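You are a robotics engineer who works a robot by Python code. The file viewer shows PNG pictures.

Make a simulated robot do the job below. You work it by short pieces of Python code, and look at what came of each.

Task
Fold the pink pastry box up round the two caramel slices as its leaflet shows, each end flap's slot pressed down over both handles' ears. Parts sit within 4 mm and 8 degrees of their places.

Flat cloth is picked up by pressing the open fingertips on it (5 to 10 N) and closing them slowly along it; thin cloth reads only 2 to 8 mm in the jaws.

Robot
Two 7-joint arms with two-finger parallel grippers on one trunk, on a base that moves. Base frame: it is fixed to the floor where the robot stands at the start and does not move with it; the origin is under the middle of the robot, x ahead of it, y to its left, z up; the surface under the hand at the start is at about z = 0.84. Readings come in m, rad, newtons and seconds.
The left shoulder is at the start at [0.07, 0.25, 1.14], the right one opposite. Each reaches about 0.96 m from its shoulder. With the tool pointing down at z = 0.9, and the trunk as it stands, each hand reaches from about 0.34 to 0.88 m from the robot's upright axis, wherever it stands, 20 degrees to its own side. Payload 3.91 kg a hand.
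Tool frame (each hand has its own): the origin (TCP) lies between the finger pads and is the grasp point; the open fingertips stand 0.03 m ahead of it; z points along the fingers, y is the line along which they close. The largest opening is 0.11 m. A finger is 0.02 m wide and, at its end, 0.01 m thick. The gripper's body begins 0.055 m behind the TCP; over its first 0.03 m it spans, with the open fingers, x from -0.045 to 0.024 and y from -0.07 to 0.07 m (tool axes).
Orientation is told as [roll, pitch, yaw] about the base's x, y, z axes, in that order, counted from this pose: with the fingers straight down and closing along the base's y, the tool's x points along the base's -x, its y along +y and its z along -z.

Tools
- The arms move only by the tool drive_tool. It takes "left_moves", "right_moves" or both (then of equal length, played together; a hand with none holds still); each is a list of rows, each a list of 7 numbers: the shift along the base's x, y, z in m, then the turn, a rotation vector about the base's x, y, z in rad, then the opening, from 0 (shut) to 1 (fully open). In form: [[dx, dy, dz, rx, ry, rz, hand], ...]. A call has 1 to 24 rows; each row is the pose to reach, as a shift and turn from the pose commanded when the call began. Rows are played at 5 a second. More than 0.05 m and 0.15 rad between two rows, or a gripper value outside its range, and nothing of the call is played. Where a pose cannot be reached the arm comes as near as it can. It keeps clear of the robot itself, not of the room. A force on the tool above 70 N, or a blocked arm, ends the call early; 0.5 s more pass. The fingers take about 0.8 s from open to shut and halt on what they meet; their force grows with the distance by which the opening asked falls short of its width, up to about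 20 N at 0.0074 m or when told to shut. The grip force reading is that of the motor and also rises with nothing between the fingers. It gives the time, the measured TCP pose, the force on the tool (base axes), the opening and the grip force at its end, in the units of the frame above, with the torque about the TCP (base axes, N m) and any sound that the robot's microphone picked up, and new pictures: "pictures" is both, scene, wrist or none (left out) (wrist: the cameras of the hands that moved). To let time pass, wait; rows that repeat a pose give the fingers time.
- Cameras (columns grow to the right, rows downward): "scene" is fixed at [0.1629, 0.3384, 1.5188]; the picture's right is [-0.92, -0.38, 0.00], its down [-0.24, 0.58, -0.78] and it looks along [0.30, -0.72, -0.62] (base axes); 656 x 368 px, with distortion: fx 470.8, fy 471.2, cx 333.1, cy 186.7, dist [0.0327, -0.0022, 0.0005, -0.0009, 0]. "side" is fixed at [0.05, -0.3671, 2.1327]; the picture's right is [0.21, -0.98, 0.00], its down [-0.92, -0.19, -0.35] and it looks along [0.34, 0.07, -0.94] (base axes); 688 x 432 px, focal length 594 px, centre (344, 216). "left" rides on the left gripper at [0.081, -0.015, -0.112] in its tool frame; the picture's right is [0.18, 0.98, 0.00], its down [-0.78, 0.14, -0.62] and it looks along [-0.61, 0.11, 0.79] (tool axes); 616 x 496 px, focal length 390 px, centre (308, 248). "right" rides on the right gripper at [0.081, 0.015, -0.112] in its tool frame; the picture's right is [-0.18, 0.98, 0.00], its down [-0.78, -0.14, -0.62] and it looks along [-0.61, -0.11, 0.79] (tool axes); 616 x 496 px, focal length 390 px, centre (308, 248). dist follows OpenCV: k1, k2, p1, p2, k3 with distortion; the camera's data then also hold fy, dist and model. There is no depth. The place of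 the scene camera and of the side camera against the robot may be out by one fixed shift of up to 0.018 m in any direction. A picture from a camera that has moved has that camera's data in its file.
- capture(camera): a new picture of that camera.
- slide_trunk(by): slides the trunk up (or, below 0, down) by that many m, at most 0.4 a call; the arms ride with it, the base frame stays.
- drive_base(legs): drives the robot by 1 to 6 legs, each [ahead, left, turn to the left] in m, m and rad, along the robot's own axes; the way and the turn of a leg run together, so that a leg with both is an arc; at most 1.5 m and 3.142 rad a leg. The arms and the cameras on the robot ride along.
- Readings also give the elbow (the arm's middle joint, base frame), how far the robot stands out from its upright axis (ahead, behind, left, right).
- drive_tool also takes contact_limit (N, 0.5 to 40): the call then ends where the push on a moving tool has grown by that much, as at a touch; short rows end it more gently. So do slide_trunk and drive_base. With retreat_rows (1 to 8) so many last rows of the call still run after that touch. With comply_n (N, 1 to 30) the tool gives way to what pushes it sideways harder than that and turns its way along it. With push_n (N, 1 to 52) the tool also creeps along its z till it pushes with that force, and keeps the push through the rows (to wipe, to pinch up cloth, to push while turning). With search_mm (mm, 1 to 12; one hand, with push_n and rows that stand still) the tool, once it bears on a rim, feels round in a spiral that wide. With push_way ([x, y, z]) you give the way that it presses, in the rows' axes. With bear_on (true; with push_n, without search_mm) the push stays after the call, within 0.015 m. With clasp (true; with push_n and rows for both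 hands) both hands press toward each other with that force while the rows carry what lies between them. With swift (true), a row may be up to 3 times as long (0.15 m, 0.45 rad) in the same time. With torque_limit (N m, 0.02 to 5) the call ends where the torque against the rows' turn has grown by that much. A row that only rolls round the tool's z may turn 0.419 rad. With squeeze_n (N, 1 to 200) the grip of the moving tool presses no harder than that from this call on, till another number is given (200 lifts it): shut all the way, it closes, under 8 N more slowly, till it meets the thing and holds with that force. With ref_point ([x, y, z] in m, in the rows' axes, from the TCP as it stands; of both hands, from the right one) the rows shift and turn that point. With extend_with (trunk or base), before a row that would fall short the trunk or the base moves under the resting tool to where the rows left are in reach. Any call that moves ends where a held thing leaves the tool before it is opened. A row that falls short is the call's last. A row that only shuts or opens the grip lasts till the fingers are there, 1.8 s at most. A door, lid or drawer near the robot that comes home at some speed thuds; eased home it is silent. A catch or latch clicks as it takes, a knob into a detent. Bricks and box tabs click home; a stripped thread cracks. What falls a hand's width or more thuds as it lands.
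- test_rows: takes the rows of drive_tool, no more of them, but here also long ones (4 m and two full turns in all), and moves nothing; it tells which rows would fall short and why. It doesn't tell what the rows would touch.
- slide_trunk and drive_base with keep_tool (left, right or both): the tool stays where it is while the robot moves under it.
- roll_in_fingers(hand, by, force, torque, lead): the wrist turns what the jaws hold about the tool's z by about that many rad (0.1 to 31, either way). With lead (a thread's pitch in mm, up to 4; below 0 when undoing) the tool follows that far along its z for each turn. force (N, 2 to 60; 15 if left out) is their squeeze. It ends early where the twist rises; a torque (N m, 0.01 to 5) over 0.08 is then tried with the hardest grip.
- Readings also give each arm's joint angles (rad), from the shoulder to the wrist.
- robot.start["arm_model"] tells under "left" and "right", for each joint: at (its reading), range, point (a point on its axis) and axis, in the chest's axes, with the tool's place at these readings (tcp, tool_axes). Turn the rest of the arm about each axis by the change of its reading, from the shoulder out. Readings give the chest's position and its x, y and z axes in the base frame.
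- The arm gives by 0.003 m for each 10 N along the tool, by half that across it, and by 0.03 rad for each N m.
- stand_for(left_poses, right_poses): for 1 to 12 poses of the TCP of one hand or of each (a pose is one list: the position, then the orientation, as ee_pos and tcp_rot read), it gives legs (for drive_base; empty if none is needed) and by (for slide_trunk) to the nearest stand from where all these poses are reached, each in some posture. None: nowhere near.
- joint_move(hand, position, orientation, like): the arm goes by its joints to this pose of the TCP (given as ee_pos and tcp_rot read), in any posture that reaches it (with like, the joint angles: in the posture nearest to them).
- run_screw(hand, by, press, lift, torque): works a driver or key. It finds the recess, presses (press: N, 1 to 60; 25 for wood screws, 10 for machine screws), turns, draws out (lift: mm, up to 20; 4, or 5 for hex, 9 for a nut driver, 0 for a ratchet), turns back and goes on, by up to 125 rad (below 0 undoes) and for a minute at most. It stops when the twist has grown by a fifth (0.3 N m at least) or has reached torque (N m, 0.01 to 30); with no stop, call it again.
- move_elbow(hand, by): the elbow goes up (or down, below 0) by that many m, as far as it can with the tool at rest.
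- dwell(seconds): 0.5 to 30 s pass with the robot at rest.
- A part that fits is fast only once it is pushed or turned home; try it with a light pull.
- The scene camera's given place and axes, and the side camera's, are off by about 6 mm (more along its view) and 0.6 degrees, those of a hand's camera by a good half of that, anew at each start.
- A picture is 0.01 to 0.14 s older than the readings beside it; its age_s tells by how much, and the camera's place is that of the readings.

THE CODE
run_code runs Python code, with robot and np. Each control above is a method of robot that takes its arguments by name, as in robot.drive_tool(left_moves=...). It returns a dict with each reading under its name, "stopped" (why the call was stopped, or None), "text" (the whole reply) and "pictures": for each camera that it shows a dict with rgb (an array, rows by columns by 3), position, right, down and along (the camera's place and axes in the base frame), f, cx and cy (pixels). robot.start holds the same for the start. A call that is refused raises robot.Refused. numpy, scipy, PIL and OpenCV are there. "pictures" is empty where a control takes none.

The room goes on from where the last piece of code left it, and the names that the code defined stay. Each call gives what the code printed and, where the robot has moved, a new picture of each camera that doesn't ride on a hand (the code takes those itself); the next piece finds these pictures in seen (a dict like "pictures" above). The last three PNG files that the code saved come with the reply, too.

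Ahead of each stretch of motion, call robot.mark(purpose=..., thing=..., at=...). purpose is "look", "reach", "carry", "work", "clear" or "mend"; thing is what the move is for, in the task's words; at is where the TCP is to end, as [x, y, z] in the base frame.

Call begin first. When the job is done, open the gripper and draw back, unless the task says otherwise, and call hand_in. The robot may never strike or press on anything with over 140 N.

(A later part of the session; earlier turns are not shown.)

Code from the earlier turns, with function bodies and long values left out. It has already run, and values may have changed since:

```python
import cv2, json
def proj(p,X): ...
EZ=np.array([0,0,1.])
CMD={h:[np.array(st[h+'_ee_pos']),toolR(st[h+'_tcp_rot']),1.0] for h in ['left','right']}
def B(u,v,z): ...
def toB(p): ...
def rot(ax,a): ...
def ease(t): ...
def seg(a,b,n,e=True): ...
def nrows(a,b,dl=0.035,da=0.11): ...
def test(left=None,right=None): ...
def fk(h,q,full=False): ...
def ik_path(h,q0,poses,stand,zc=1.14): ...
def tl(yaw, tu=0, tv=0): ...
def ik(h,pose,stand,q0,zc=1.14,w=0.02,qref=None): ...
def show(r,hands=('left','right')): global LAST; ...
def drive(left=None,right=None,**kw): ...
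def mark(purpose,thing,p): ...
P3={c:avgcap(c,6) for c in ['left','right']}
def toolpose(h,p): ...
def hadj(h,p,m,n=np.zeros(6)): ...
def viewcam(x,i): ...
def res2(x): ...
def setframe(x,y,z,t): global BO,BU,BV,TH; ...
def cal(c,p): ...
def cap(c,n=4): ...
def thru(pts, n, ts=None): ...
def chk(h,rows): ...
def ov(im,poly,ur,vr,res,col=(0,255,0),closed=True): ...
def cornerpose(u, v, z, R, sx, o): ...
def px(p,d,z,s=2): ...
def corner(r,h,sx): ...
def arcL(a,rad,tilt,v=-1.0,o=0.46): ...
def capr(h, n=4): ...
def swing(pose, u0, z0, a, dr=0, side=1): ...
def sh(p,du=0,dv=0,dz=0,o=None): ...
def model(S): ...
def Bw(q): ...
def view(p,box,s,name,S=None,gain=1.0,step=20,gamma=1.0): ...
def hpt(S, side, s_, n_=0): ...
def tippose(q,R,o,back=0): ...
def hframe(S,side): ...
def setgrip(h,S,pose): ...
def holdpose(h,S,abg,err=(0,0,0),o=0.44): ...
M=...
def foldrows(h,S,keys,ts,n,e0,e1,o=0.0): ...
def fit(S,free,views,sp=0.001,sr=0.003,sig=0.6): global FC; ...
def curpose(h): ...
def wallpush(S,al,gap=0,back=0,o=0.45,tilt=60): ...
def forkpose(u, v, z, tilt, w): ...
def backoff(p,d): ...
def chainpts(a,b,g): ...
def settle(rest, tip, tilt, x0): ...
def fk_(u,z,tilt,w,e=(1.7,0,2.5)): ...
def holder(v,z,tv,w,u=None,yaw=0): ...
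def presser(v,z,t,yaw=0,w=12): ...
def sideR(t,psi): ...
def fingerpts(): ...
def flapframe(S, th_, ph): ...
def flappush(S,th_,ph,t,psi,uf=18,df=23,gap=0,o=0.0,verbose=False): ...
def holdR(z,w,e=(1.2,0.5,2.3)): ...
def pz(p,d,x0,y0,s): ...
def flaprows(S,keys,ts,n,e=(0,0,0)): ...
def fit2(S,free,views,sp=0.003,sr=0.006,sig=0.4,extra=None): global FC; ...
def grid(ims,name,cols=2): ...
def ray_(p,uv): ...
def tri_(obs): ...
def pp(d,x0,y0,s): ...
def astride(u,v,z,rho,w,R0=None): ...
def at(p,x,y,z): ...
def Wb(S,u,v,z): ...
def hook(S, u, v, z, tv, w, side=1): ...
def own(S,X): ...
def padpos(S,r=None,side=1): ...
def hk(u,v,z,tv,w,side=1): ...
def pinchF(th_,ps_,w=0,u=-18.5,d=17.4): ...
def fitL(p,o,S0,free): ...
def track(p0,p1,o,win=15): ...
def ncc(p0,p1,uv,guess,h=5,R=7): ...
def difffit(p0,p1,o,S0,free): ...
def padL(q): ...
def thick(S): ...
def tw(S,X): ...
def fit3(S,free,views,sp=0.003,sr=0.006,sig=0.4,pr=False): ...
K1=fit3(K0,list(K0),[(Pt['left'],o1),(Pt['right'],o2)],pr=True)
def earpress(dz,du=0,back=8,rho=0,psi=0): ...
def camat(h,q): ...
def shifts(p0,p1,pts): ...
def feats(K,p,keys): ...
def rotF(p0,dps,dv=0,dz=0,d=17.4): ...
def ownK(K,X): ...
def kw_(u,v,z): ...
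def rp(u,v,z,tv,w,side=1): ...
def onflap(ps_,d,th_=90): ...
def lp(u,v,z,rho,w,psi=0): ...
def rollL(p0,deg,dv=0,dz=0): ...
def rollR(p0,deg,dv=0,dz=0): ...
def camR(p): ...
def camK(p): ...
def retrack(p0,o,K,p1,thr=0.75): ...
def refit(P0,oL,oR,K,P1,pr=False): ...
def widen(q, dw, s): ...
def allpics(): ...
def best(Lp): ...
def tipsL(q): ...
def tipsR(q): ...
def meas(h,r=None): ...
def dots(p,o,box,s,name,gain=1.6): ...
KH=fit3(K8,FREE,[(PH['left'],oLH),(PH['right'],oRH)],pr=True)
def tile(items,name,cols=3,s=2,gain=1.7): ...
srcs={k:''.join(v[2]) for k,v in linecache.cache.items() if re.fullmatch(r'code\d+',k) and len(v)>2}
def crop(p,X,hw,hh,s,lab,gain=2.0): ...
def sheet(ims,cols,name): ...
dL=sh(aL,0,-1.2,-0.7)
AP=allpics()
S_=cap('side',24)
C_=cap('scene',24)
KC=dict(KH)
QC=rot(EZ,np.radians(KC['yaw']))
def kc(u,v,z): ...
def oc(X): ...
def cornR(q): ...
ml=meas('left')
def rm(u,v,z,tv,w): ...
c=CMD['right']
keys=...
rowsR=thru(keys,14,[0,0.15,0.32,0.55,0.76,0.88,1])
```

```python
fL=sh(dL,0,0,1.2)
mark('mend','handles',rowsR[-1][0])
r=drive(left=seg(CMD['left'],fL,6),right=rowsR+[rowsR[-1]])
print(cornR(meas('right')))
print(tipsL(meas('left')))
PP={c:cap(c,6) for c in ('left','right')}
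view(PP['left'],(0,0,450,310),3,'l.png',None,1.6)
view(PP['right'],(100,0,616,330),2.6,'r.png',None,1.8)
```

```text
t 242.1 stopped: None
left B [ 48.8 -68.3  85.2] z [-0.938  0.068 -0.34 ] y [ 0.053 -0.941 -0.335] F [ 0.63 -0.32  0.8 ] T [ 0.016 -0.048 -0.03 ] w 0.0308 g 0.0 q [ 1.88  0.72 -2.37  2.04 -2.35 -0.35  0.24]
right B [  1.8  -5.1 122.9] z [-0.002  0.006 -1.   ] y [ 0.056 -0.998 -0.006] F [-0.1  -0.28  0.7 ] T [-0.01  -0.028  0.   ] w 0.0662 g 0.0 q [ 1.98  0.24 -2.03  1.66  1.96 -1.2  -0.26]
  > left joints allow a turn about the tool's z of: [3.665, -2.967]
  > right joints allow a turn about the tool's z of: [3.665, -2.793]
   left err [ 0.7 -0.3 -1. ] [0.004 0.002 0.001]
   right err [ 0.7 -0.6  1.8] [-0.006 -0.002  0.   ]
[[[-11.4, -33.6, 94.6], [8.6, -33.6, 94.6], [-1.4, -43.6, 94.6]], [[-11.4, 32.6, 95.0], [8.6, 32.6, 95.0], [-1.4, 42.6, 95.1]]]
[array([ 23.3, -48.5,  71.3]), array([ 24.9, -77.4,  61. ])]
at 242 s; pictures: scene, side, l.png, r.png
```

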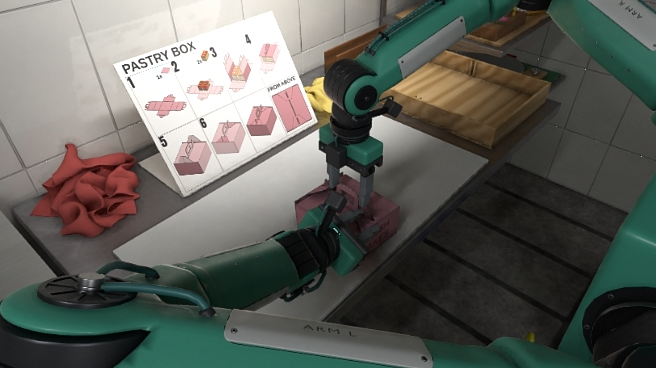

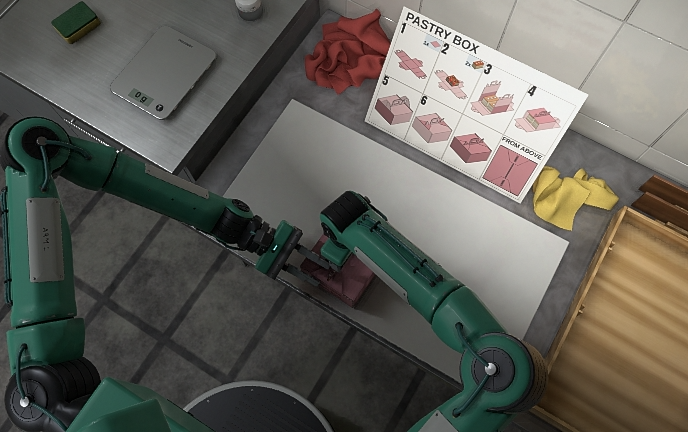

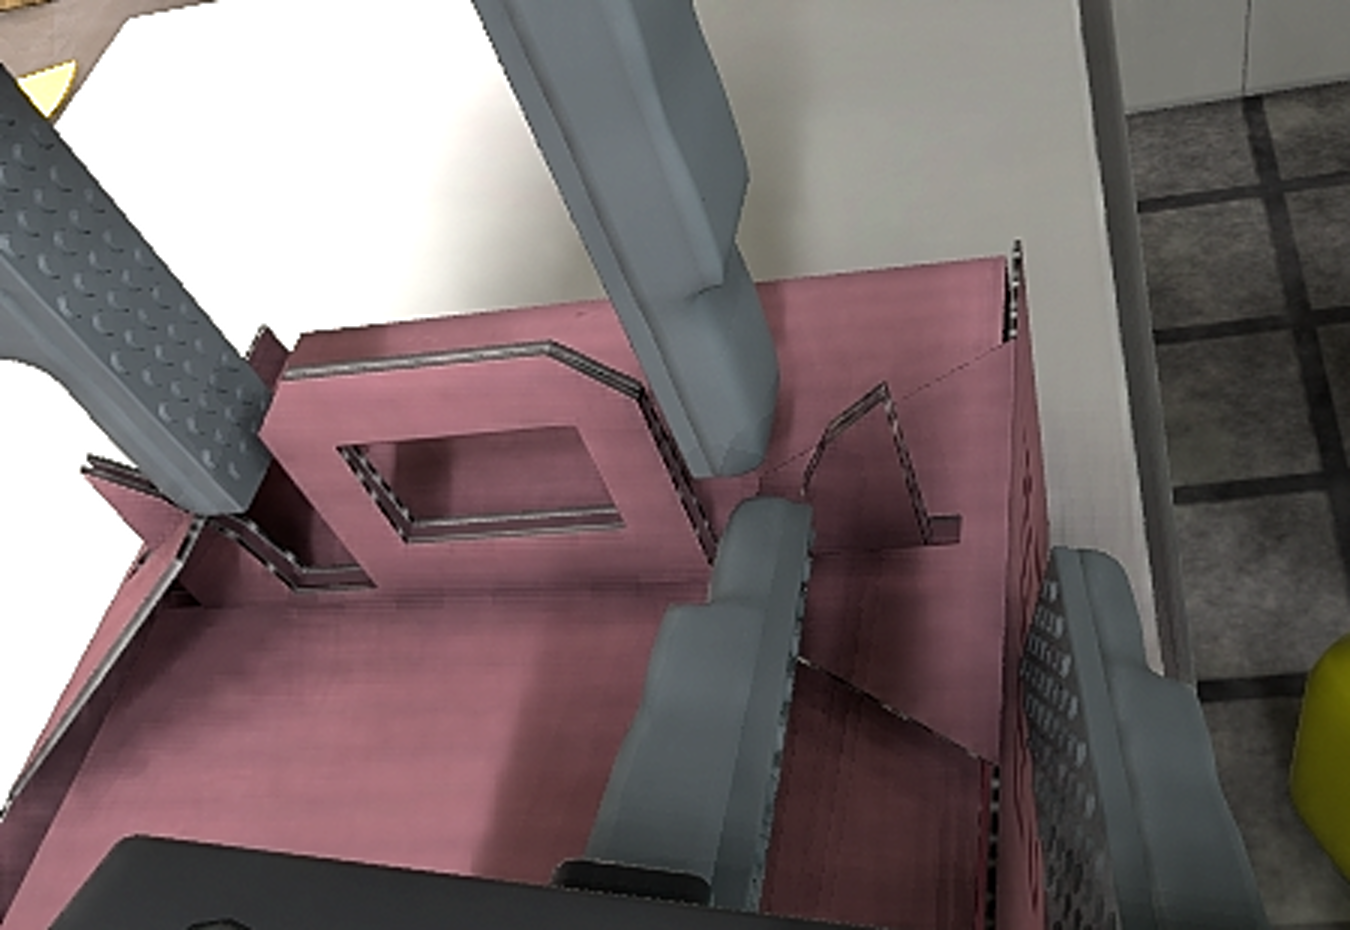

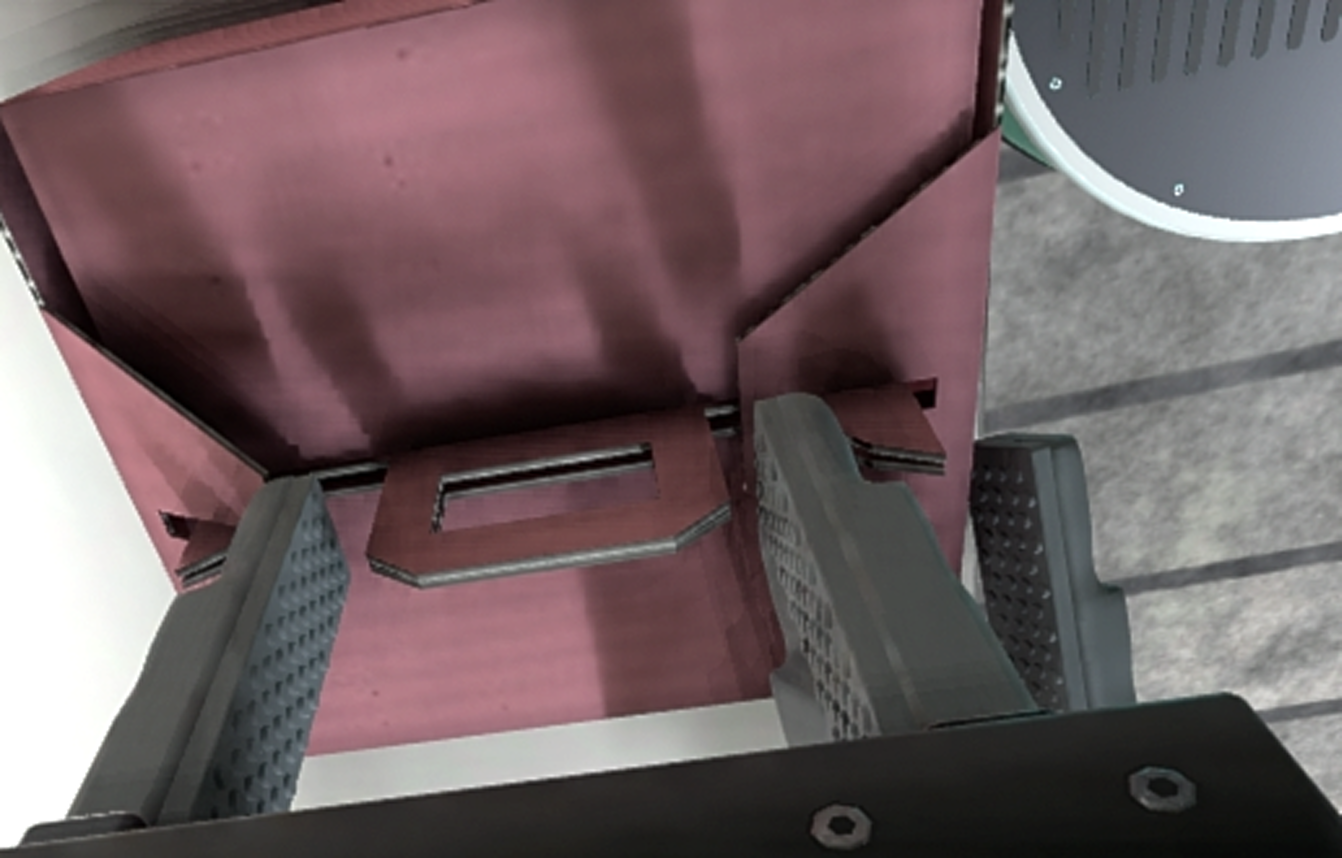

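```python
pr=CMD['right']
Rr=[sh(pr,0,0.3,-d,o=w/110) for d,w in ((1.5,63),(3,60),(3.8,57),(3.8,54),(3.8,51),(3.8,48),(3.8,48),(3.8,48),(3.8,48))]
mark('mend','handles',Rr[-1][0])
r=drive(right=Rr,squeeze_n=18);show(r,['left'])
print(np.array(r['left_mean force'])@M,np.array(r['right_mean force'])@M)
print(cornR(meas('right')))
PQ={c:cap(c,6) for c in ('left','right')}
view(PQ['left'],(0,0,450,310),3,'l.png',None,1.6)
view(PQ['right'],(100,0,616,330),2.6,'r.png',None,1.8)
```

```text
t 244.3 stopped: None
right B [  1.4  -5.1 118.7] z [ 0.001  0.007 -1.   ] y [ 0.055 -0.998 -0.007] F [ 0.5  -1.02 -1.2 ] T [-0.032  0.     0.   ] w 0.0556 g 15.6 q [ 1.98  0.24 -2.03  1.66  1.95 -1.2  -0.26]
  > left_mean force: [0.23, 0.0, 0.83]
  > right_mean force: [-0.26, 0.28, 0.54]
  > right joints allow a turn about the tool's z of: [3.665, -2.793]
   right err [ 0.3 -0.9  1.4] [-0.007  0.001  0.001]
t 244.3 stopped: None
left B [ 48.8 -68.3  85.2] z [-0.938  0.067 -0.339] y [ 0.053 -0.941 -0.334] F [-0.32 -0.31  1.2 ] T [-0.016 -0.047  0.   ] w 0.0308 g 0.1 q [ 1.88  0.72 -2.37  2.04 -2.35 -0.35  0.24]
  > left_mean force: [0.23, 0.0, 0.83]
  > right_mean force: [-0.26, 0.28, 0.54]
  > right joints allow a turn about the tool's z of: [3.665, -2.793]
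[0.0741 0.2177 0.83  ] [ 0.1813 -0.3363  0.54  ]
[[[-11.7, -28.2, 90.4], [8.3, -28.2, 90.4], [-1.7, -38.2, 90.4]], [[-11.6, 27.4, 90.8], [8.4, 27.4, 90.8], [-1.6, 37.4, 90.9]]]
at 244 s; pictures: scene, side, l.png, r.png
```

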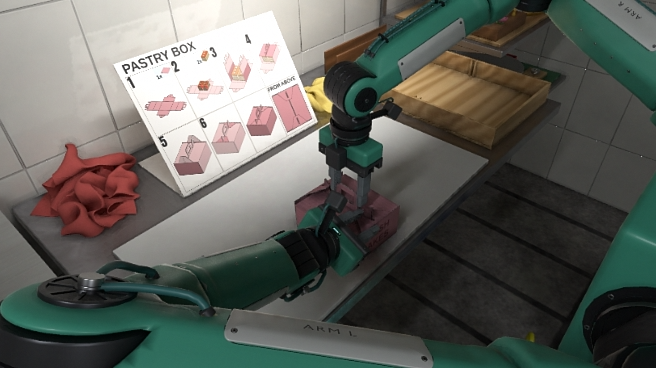

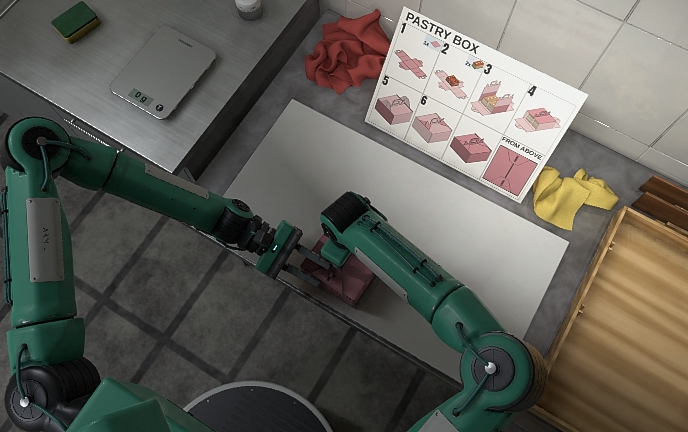

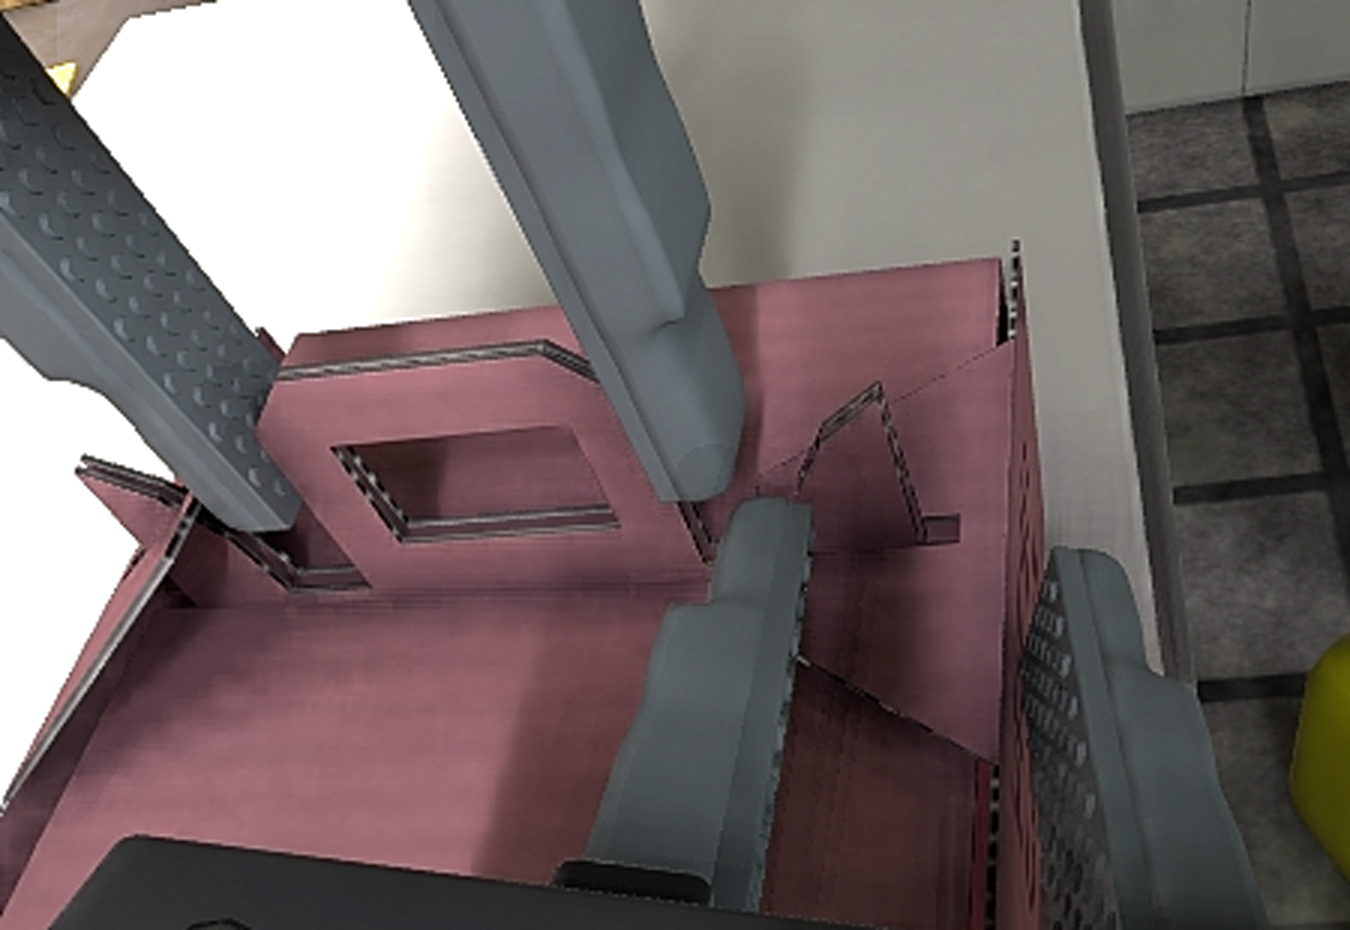

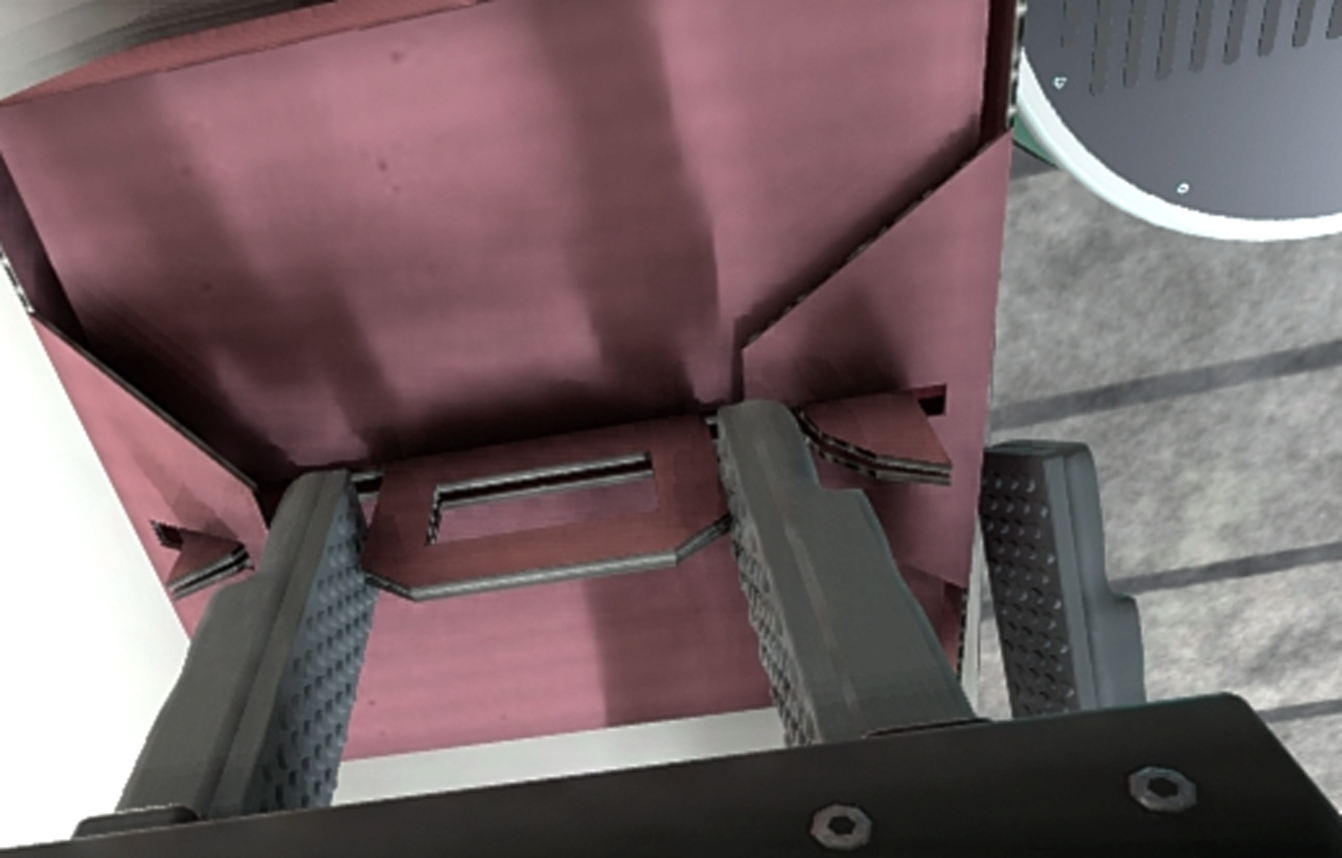

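```python
pl,pr=CMD['left'],CMD['right']
gL_=sh(pl,0,1.6,0)
kk=[0.12,0.26,0.42,0.58,0.74,0.88,1,1,1,1,1,1]
L=seg(pl,gL_,2)+[sh(gL_,0,0,-4.0*a) for a in kk];Rr=[pr,pr]+[sh(pr,0,0,4.6*a) for a in kk]
mark('work','near end flap, slot pressed down over both ears',L[-1][0])
r=drive(left=L,right=Rr)
print(np.array(r['left_mean force'])@M,np.array(r['right_mean force'])@M)
print(tipsL(meas('left')),cornR(meas('right')))
PR={c:cap(c,6) for c in ('left','right')}
view(PR['left'],(0,0,450,310),3,'l.png',None,1.6)
view(PR['right'],(100,0,616,330),2.6,'r.png',None,1.8)
```

```text
t 247.2 stopped: None
left B [ 48.6 -66.4  85.9] z [-0.942  0.066 -0.33 ] y [ 0.054 -0.939 -0.341] F [ 0.34 -1.8  10.3 ] T [-0.207 -0.236 -0.03 ] w 0.0309 g 1.2 q [ 1.87  0.72 -2.36  2.04 -2.35 -0.36  0.22]
right B [  1.3  -3.2 119.2] z [-0.001  0.007 -1.   ] y [ 0.055 -0.998 -0.007] F [ 0.12 -0.57 -7.9 ] T [-0.048 -0.047  0.03 ] w 0.0556 g 15.7 q [ 1.98  0.24 -2.03  1.66  1.95 -1.2  -0.26]
  > left_mean force: [-1.36, 0.9, 9.88]
  > right_mean force: [-0.2, -0.01, -8.13]
  > left joints allow a turn about the tool's z of: [3.665, -2.967]
  > right joints allow a turn about the tool's z of: [3.665, -2.793]
   left err [0.5 0.  3.7] [-0.001 -0.008 -0.004]
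   right err [ 0.2  1.1 -2.7] [-0.007 -0.001  0.001]
[ 0.4139 -1.5774  9.88  ] [-0.0739 -0.1861 -8.13  ]
[array([ 22.8, -46.6,  72.4]), array([ 24.5, -75.6,  61.9])] [[[-11.7, -26.2, 90.9], [8.3, -26.3, 90.9], [-1.7, -36.3, 90.9]], [[-11.7, 29.4, 91.3], [8.3, 29.3, 91.3], [-1.7, 39.3, 91.4]]]
at 247 s; pictures: scene, side, l.png, r.png
```

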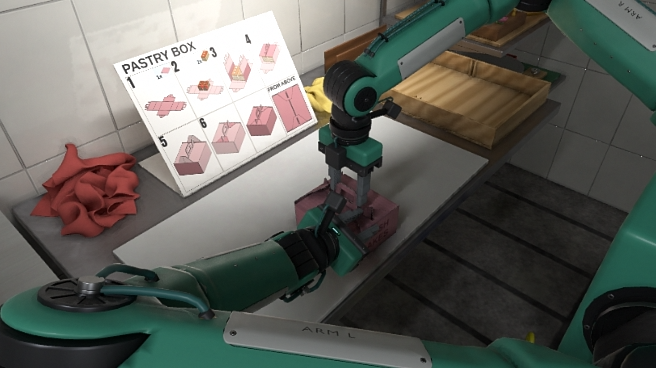

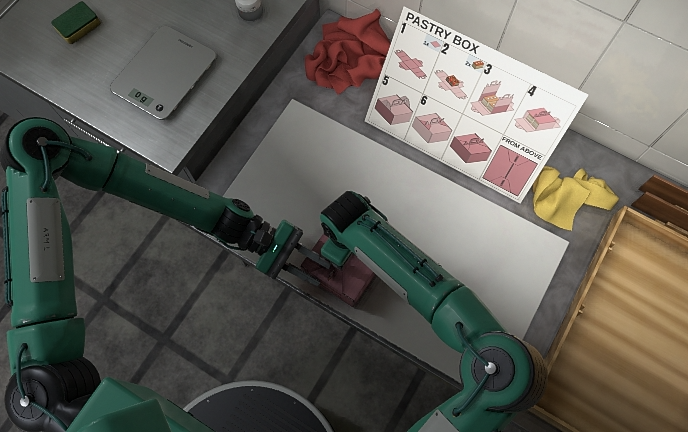

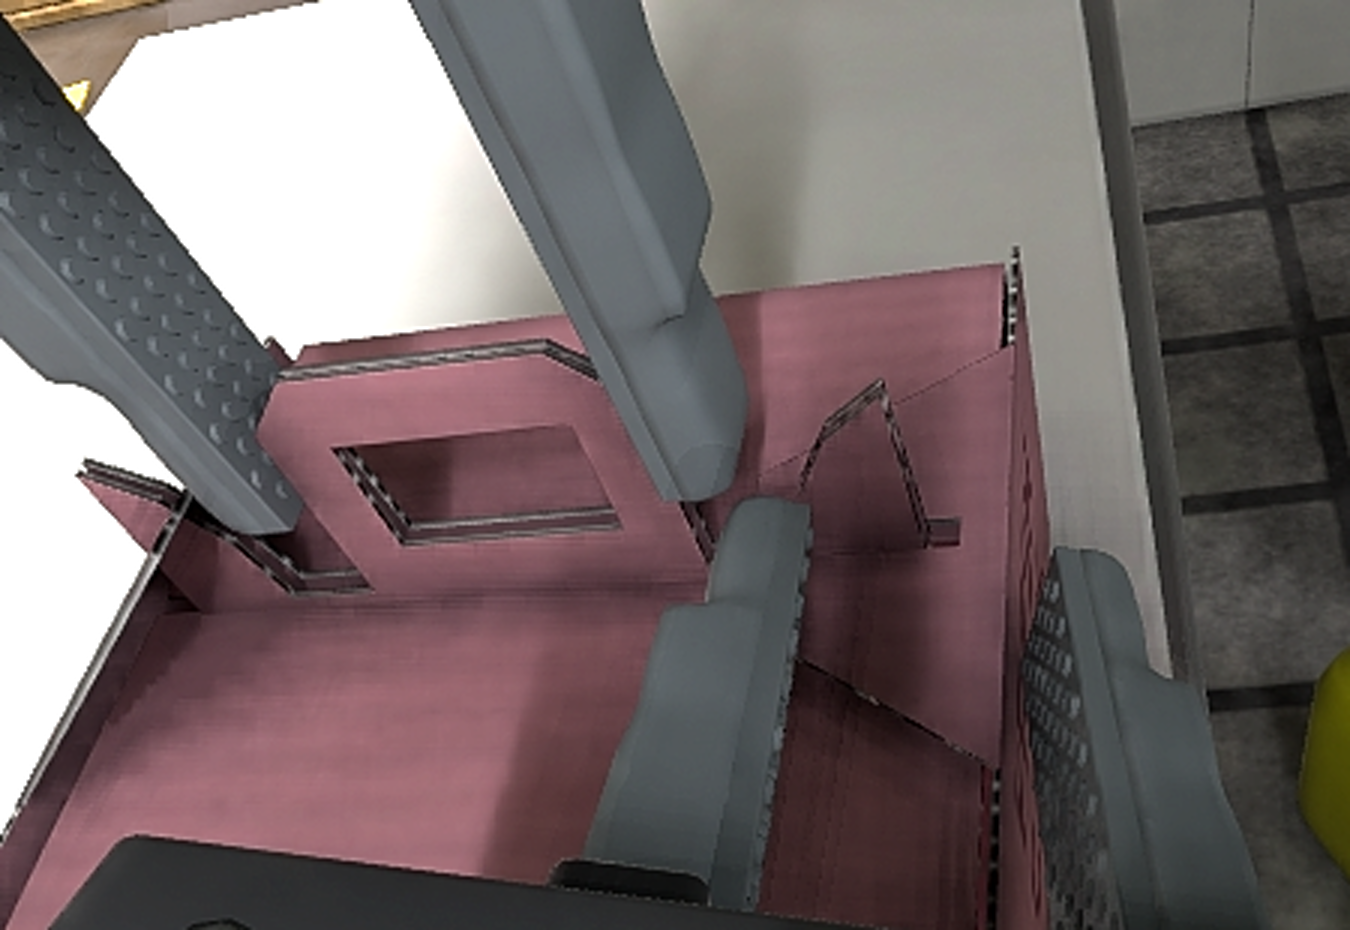

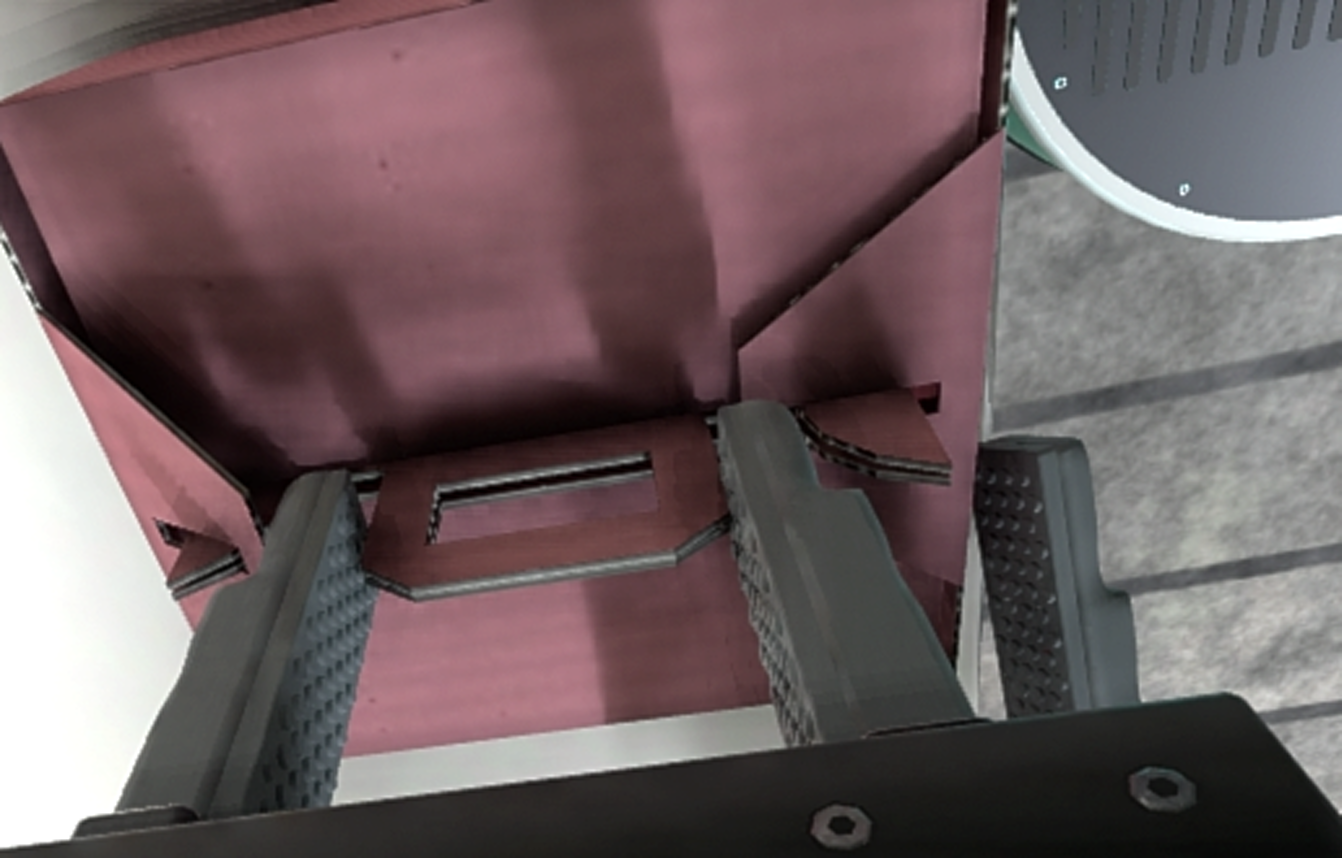

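```python
pl,pr=CMD['left'],CMD['right']
L=[sh(pl,0,-a,d) for a,d in ((0,1),(0,2.3),(0,3.6),(0.2,5),(0.5,6.5),(0.9,8),(1.2,9),(1.2,9),(1.2,9),(1.2,9),(1.2,9))]
Rr=[sh(pr,0,0,-d) for d in (0.9,1.9,2.8,3.0)]
mark('work','near end flap, check that it holds',L[-1][0])
r=drive(left=L,right=Rr)
print(np.array(r['left_mean force'])@M,np.array(r['right_mean force'])@M)
print(tipsL(meas('left')),cornR(meas('right')))
PS={c:cap(c,6) for c in ('left','right')}
view(PS['left'],(0,0,450,310),3,'l.png',None,1.6)
view(PS['right'],(100,0,616,330),2.6,'r.png',None,1.8)
```

```text
t 249.5 stopped: None
left B [ 49.5 -68.4  90.1] z [-0.938  0.069 -0.34 ] y [ 0.052 -0.941 -0.334] F [-0.13 -0.69  0.8 ] T [-0.013 -0.006  0.01 ] w 0.0306 g 0.1 q [ 1.9   0.72 -2.37  2.05 -2.34 -0.35  0.25]
right B [  1.5  -2.7 119.7] z [ 0.001  0.007 -1.   ] y [ 0.055 -0.998 -0.007] F [-0.66 -0.09  1.6 ] T [-0.025 -0.012  0.   ] w 0.0556 g 15.3 q [ 1.98  0.24 -2.03  1.66  1.95 -1.2  -0.26]
  > left_mean force: [-0.17, -0.11, 0.63]
  > right_mean force: [-0.41, 0.12, 0.76]
  > left joints allow a turn about the tool's z of: [3.665, -2.967]
  > right joints allow a turn about the tool's z of: [3.665, -2.793]
   left err [ 1.4 -0.7 -1.1] [0.005 0.002 0.002]
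   right err [0.4 1.5 0.8] [-0.007  0.001  0.001]
[-0.1589 -0.1255  0.63  ] [-0.0185 -0.4268  0.76  ]
[array([ 24. , -48.6,  76.2]), array([ 25.6, -77.4,  66. ])] [[[-11.5, -25.8, 91.4], [8.5, -25.8, 91.4], [-1.5, -35.8, 91.4]], [[-11.4, 29.8, 91.8], [8.6, 29.8, 91.8], [-1.4, 39.8, 91.9]]]
at 250 s; pictures: scene, side, l.png, r.png
```

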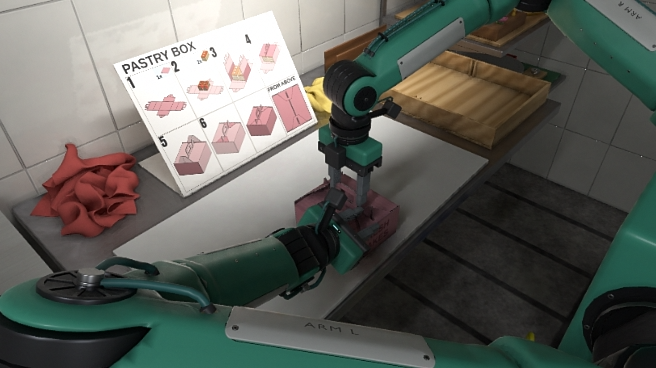

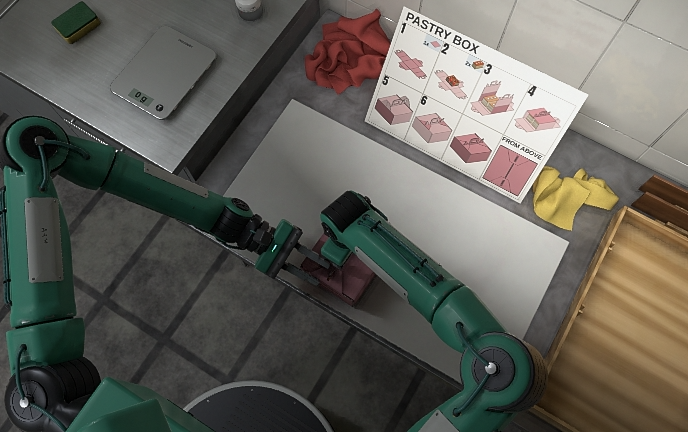

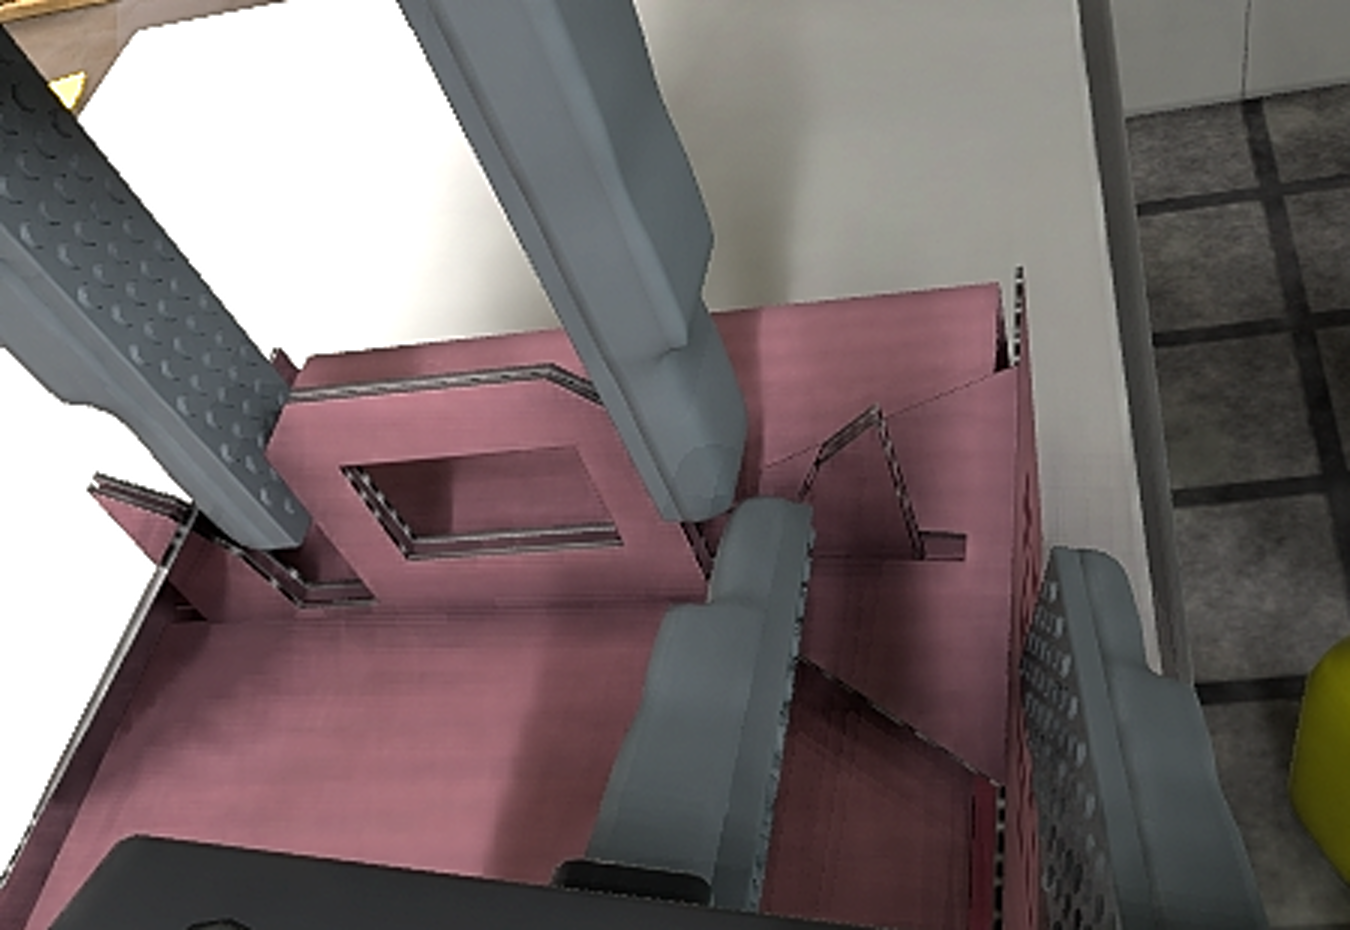

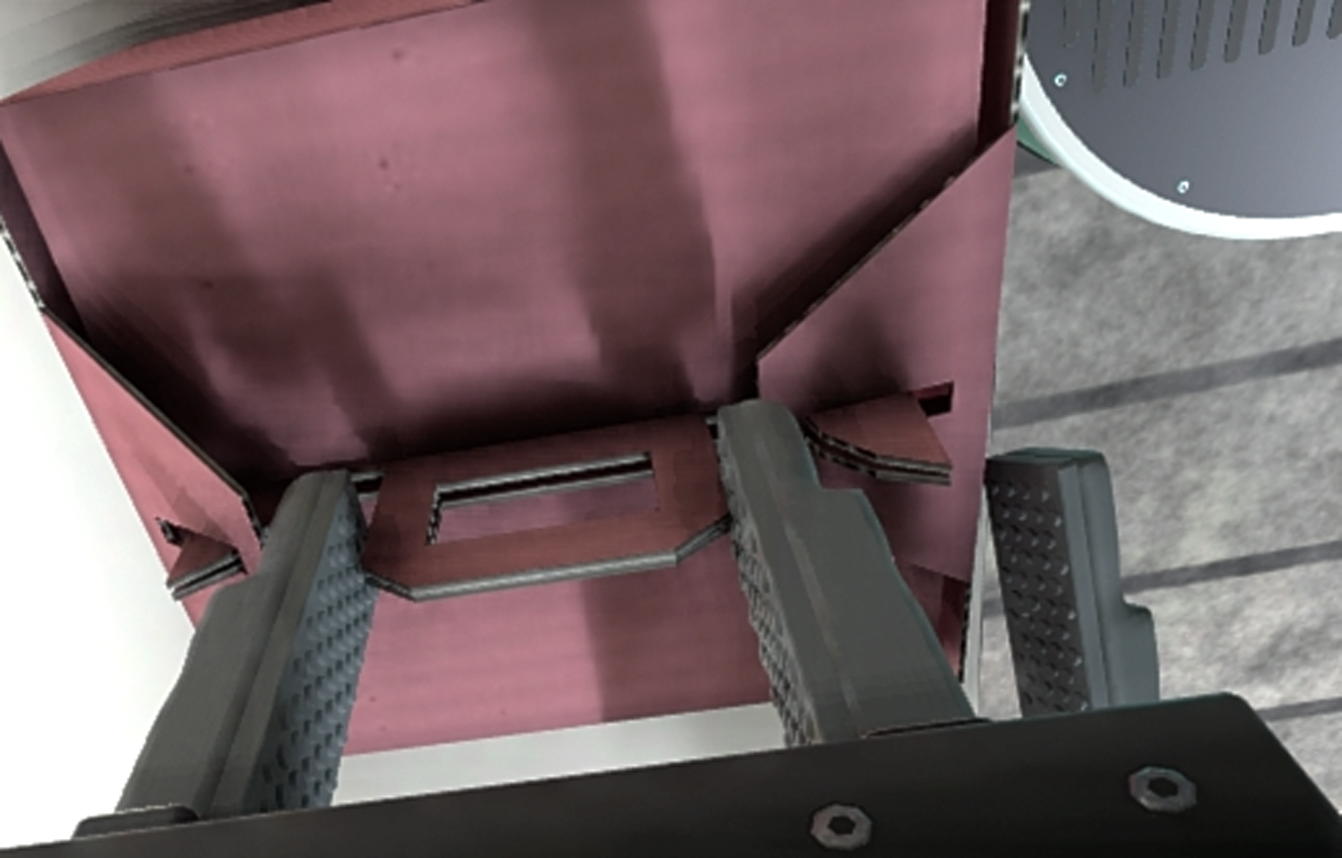

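```python
from scipy.ndimage import map_coordinates
import matplotlib
def prof(p,K,s,v0,v1,zH,us):
    Q=rot(EZ,np.radians(K['yaw']));g=p['rgb'].astype(float)
    out=[]
    for u in us:
        X=np.array([B(K['du'],K['dv'],K['dz']-0.75)+Q@(M@np.array([u,v,zH+s]))/1000 for v in np.linspace(v0,v1,40)])
        q=proj(p,X);out.append([map_coordinates(g[...,c],[q[:,1],q[:,0]],order=3).mean() for c in (0,1)])
    return np.array(out)
us=np.arange(-9,9.01,0.1)
rowsI=[]
for k,K,zH in (('Po',dict(K1,du=5,dv=2,yaw=0.6),71.8),('Pt',K1,71.8),('Pv',K1,71.8),('PH',KC,71.8),('PJ',KC,71.8),('PK',KC,72),('PN',KC,69.6),('PP',KC,69),('PR',KC,69.3)):
    for c,(v0,v1) in (('left',(-10,10)),('right',(-10,10))):
        if k=='Po' and c=='right': continue
        p=globals()[k][c];a=prof(p,K,11.5,v0,v1,zH,us)
        gq=a[:,1]-0.55*a[:,0]
        from scipy.signal import find_peaks
        pk,pr_=find_peaks(gq,prominence=2);pk=pk[np.argsort(-pr_['prominences'])[:2]];pk.sort()
        cen=[(us[i-6:i+7]*(gq[i-6:i+7]-gq[i-6:i+7].min())).sum()/(gq[i-6:i+7]-gq[i-6:i+7].min()).sum() for i in pk]
        d=ownK(K,p['position'])-[0,0,zH+11.5]
        print(k,c,np.round(cen,2),'gap %.2f'%(cen[-1]-cen[0]),'du/dz %.2f'%(d[0]/d[2]))
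```

```text
Traceback (most recent call last):
  File "code164", line 2, in <module>
    import matplotlib
ModuleNotFoundError: No module named 'matplotlib'
at 250 s; pictures: none, as the robot has not moved
```

```python
from scipy.ndimage import map_coordinates
from scipy.signal import find_peaks
def prof(p,K,s,v0,v1,zH,us):
    Q=rot(EZ,np.radians(K['yaw']));g=p['rgb'].astype(float)
    out=[]
    for u in us:
        X=np.array([B(K['du'],K['dv'],K['dz']-0.75)+Q@(M@np.array([u,v,zH+s]))/1000 for v in np.linspace(v0,v1,40)])
        q=proj(p,X);out.append([map_coordinates(g[...,c],[q[:,1],q[:,0]],order=1).mean() for c in (0,1)])
    return np.array(out)
us=np.arange(-9,9.01,0.1)
for k,K,zH in (('Po',dict(K1,du=5,dv=2,yaw=0.6),71.8),('Pt',K1,71.8),('Pv',K1,71.8),('PH',KC,71.8),('PJ',KC,71.8),('PK',KC,72),('PN',KC,69.6),('PP',KC,69),('PR',KC,69.3)):
    for c,(v0,v1) in (('left',(-10,10)),('right',(-10,10))):
        if k=='Po' and c=='right': continue
        p=globals()[k][c];a=prof(p,K,11.5,v0,v1,zH,us)
        gq=a[:,1]-0.55*a[:,0]
        pk,pr_=find_peaks(gq,prominence=2);pk=pk[np.argsort(-pr_['prominences'])[:2]];pk.sort()
        cen=[(us[max(0,i-8):i+9]*(gq[max(0,i-8):i+9]-gq[max(0,i-8):i+9].min())).sum()/(gq[max(0,i-8):i+9]-gq[max(0,i-8):i+9].min()).sum() for i in pk]
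        d=ownK(K,p['position'])-[0,0,zH+11.5]
        print(k,c,np.round(cen,2),'gap %.2f'%(cen[-1]-cen[0]),'du/dz %.2f'%(d[0]/d[2]))
view(P3['left'],(100,0,260,100),8,'a.png',None,1.3)
```

```text
Po left [-3.3  -0.49] gap 2.80 du/dz 0.92
Pt left [-2.38  0.29] gap 2.68 du/dz 0.98
Pt right [-1.18  2.26] gap 3.44 du/dz -0.70
Pv left [-0.53  1.7 ] gap 2.24 du/dz 0.62
Pv right [-1.07  3.23] gap 4.30 du/dz -0.69
PH left [-4.04 -0.9 ] gap 3.14 du/dz 0.95
PH right [-2.14  0.88] gap 3.02 du/dz -0.85
PJ left [-2.34  0.53] gap 2.87 du/dz 0.97
PJ right [-1.95  0.8 ] gap 2.75 du/dz -0.81
PK left [-1.09  2.02] gap 3.11 du/dz 0.94
PK right [-1.5  1.5] gap 3.01 du/dz -0.81
PN left [-1.28  1.9 ] gap 3.18 du/dz 0.97
PN right [-0.68  2.39] gap 3.08 du/dz -0.79
PP left [-1.96  1.28] gap 3.24 du/dz 0.96
PP right [-0.73  2.5 ] gap 3.22 du/dz -0.53
PR left [-2.97  0.18] gap 3.16 du/dz 0.98
PR right [-0.39  2.72] gap 3.11 du/dz -0.53
at 250 s; pictures: a.png
```

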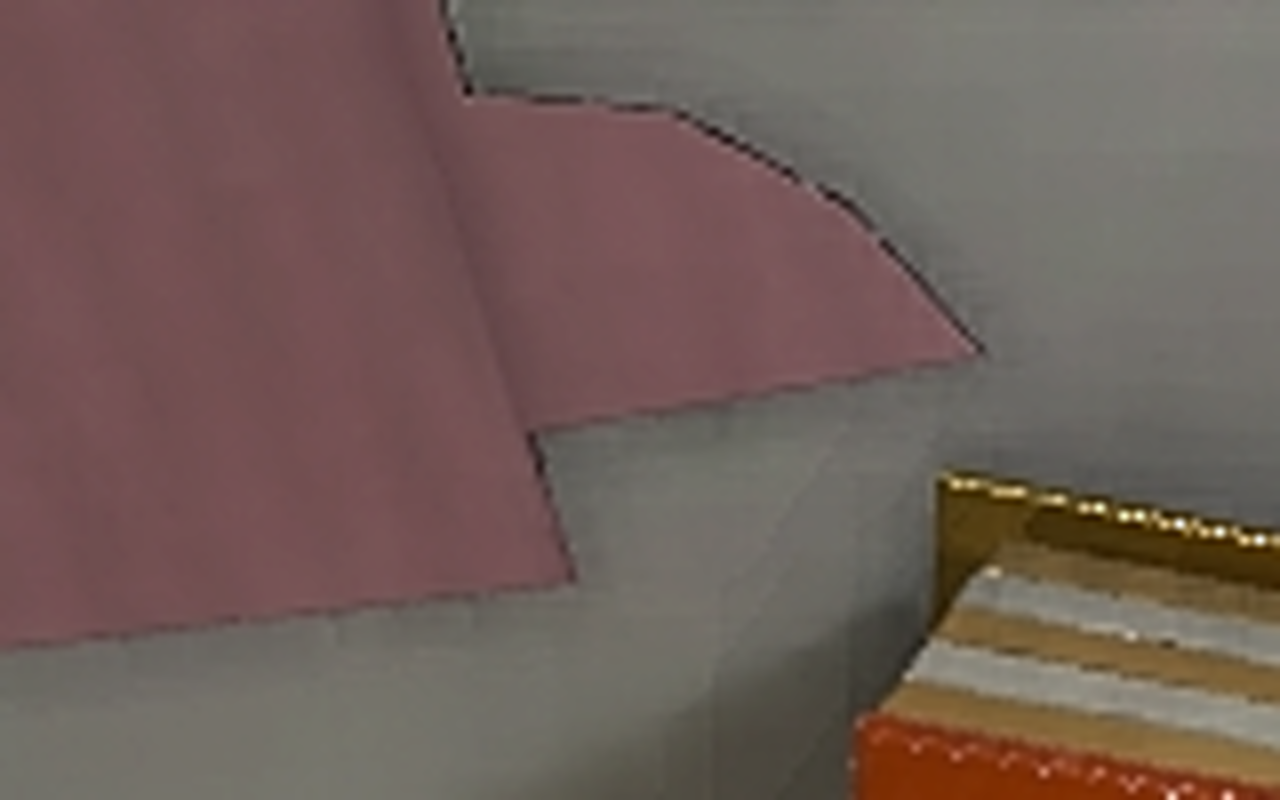

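```python
pl,pr=CMD['left'],CMD['right'];PLS,PRS=list(pl),list(pr)
a1=sh(pl,0,2.6,-2.2);b1=sh(pr,0,-1.5,2.0)
kk=[0.12,0.26,0.42,0.58,0.74,0.88]+[1]*11
L=seg(pl,a1,4)+[sh(a1,0,0,-7.0*a) for a in kk];Rr=seg(pr,b1,4)+[sh(b1,0,0,3.8*a) for a in kk]
mark('work','near end flap, slot pressed down over both ears',L[-1][0])
r=drive(left=L,right=Rr)
print(np.array(r['left_mean force'])@M,np.array(r['right_mean force'])@M)
print(tipsL(meas('left')),cornR(meas('right')))
PT={c:cap(c,6) for c in ('left','right')}
view(PT['left'],(0,0,450,310),3,'l.png',None,1.6)
view(PT['right'],(100,0,616,330),2.6,'r.png',None,1.8)
```

```text
t 253.8 stopped: None
left B [ 47.5 -65.7  85.1] z [-0.943  0.073 -0.326] y [ 0.049 -0.935 -0.352] F [ 0.46 -3.01 14.3 ] T [-0.277 -0.381 -0.08 ] w 0.0319 g 1.8 q [ 1.86  0.73 -2.35  2.04 -2.34 -0.35  0.21]
right B [ -0.2  -5.3 121.5] z [-0.003  0.013 -1.   ] y [ 0.056 -0.998 -0.013] F [ -0.34   0.54 -10.3 ] T [-0.127 -0.031 -0.04 ] w 0.0556 g 15.5 q [ 1.99  0.23 -2.04  1.66  1.96 -1.19 -0.26]
  > left_mean force: [-2.03, 0.84, 13.96]
  > right_mean force: [1.25, -0.26, -10.7]
  > left joints allow a turn about the tool's z of: [3.665, -2.967]
  > right joints allow a turn about the tool's z of: [3.665, -2.793]
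   left err [-0.6 -0.6  3.1] [-0.013 -0.012  0.   ]
   right err [-1.3  0.4 -3.2] [-0.013 -0.003  0.   ]
[ 0.1413 -2.1924 13.96  ] [  0.1565   1.2671 -10.7   ]
[array([ 21.7, -45.1,  72.1]), array([ 23.3, -74.9,  60.9])] [[[-13.4, -28.1, 93.1], [6.6, -28.1, 93.0], [-3.4, -38.1, 92.9]], [[-13.4, 27.5, 93.8], [6.6, 27.5, 93.8], [-3.4, 37.5, 93.9]]]
at 254 s; pictures: scene, side, l.png, r.png
```

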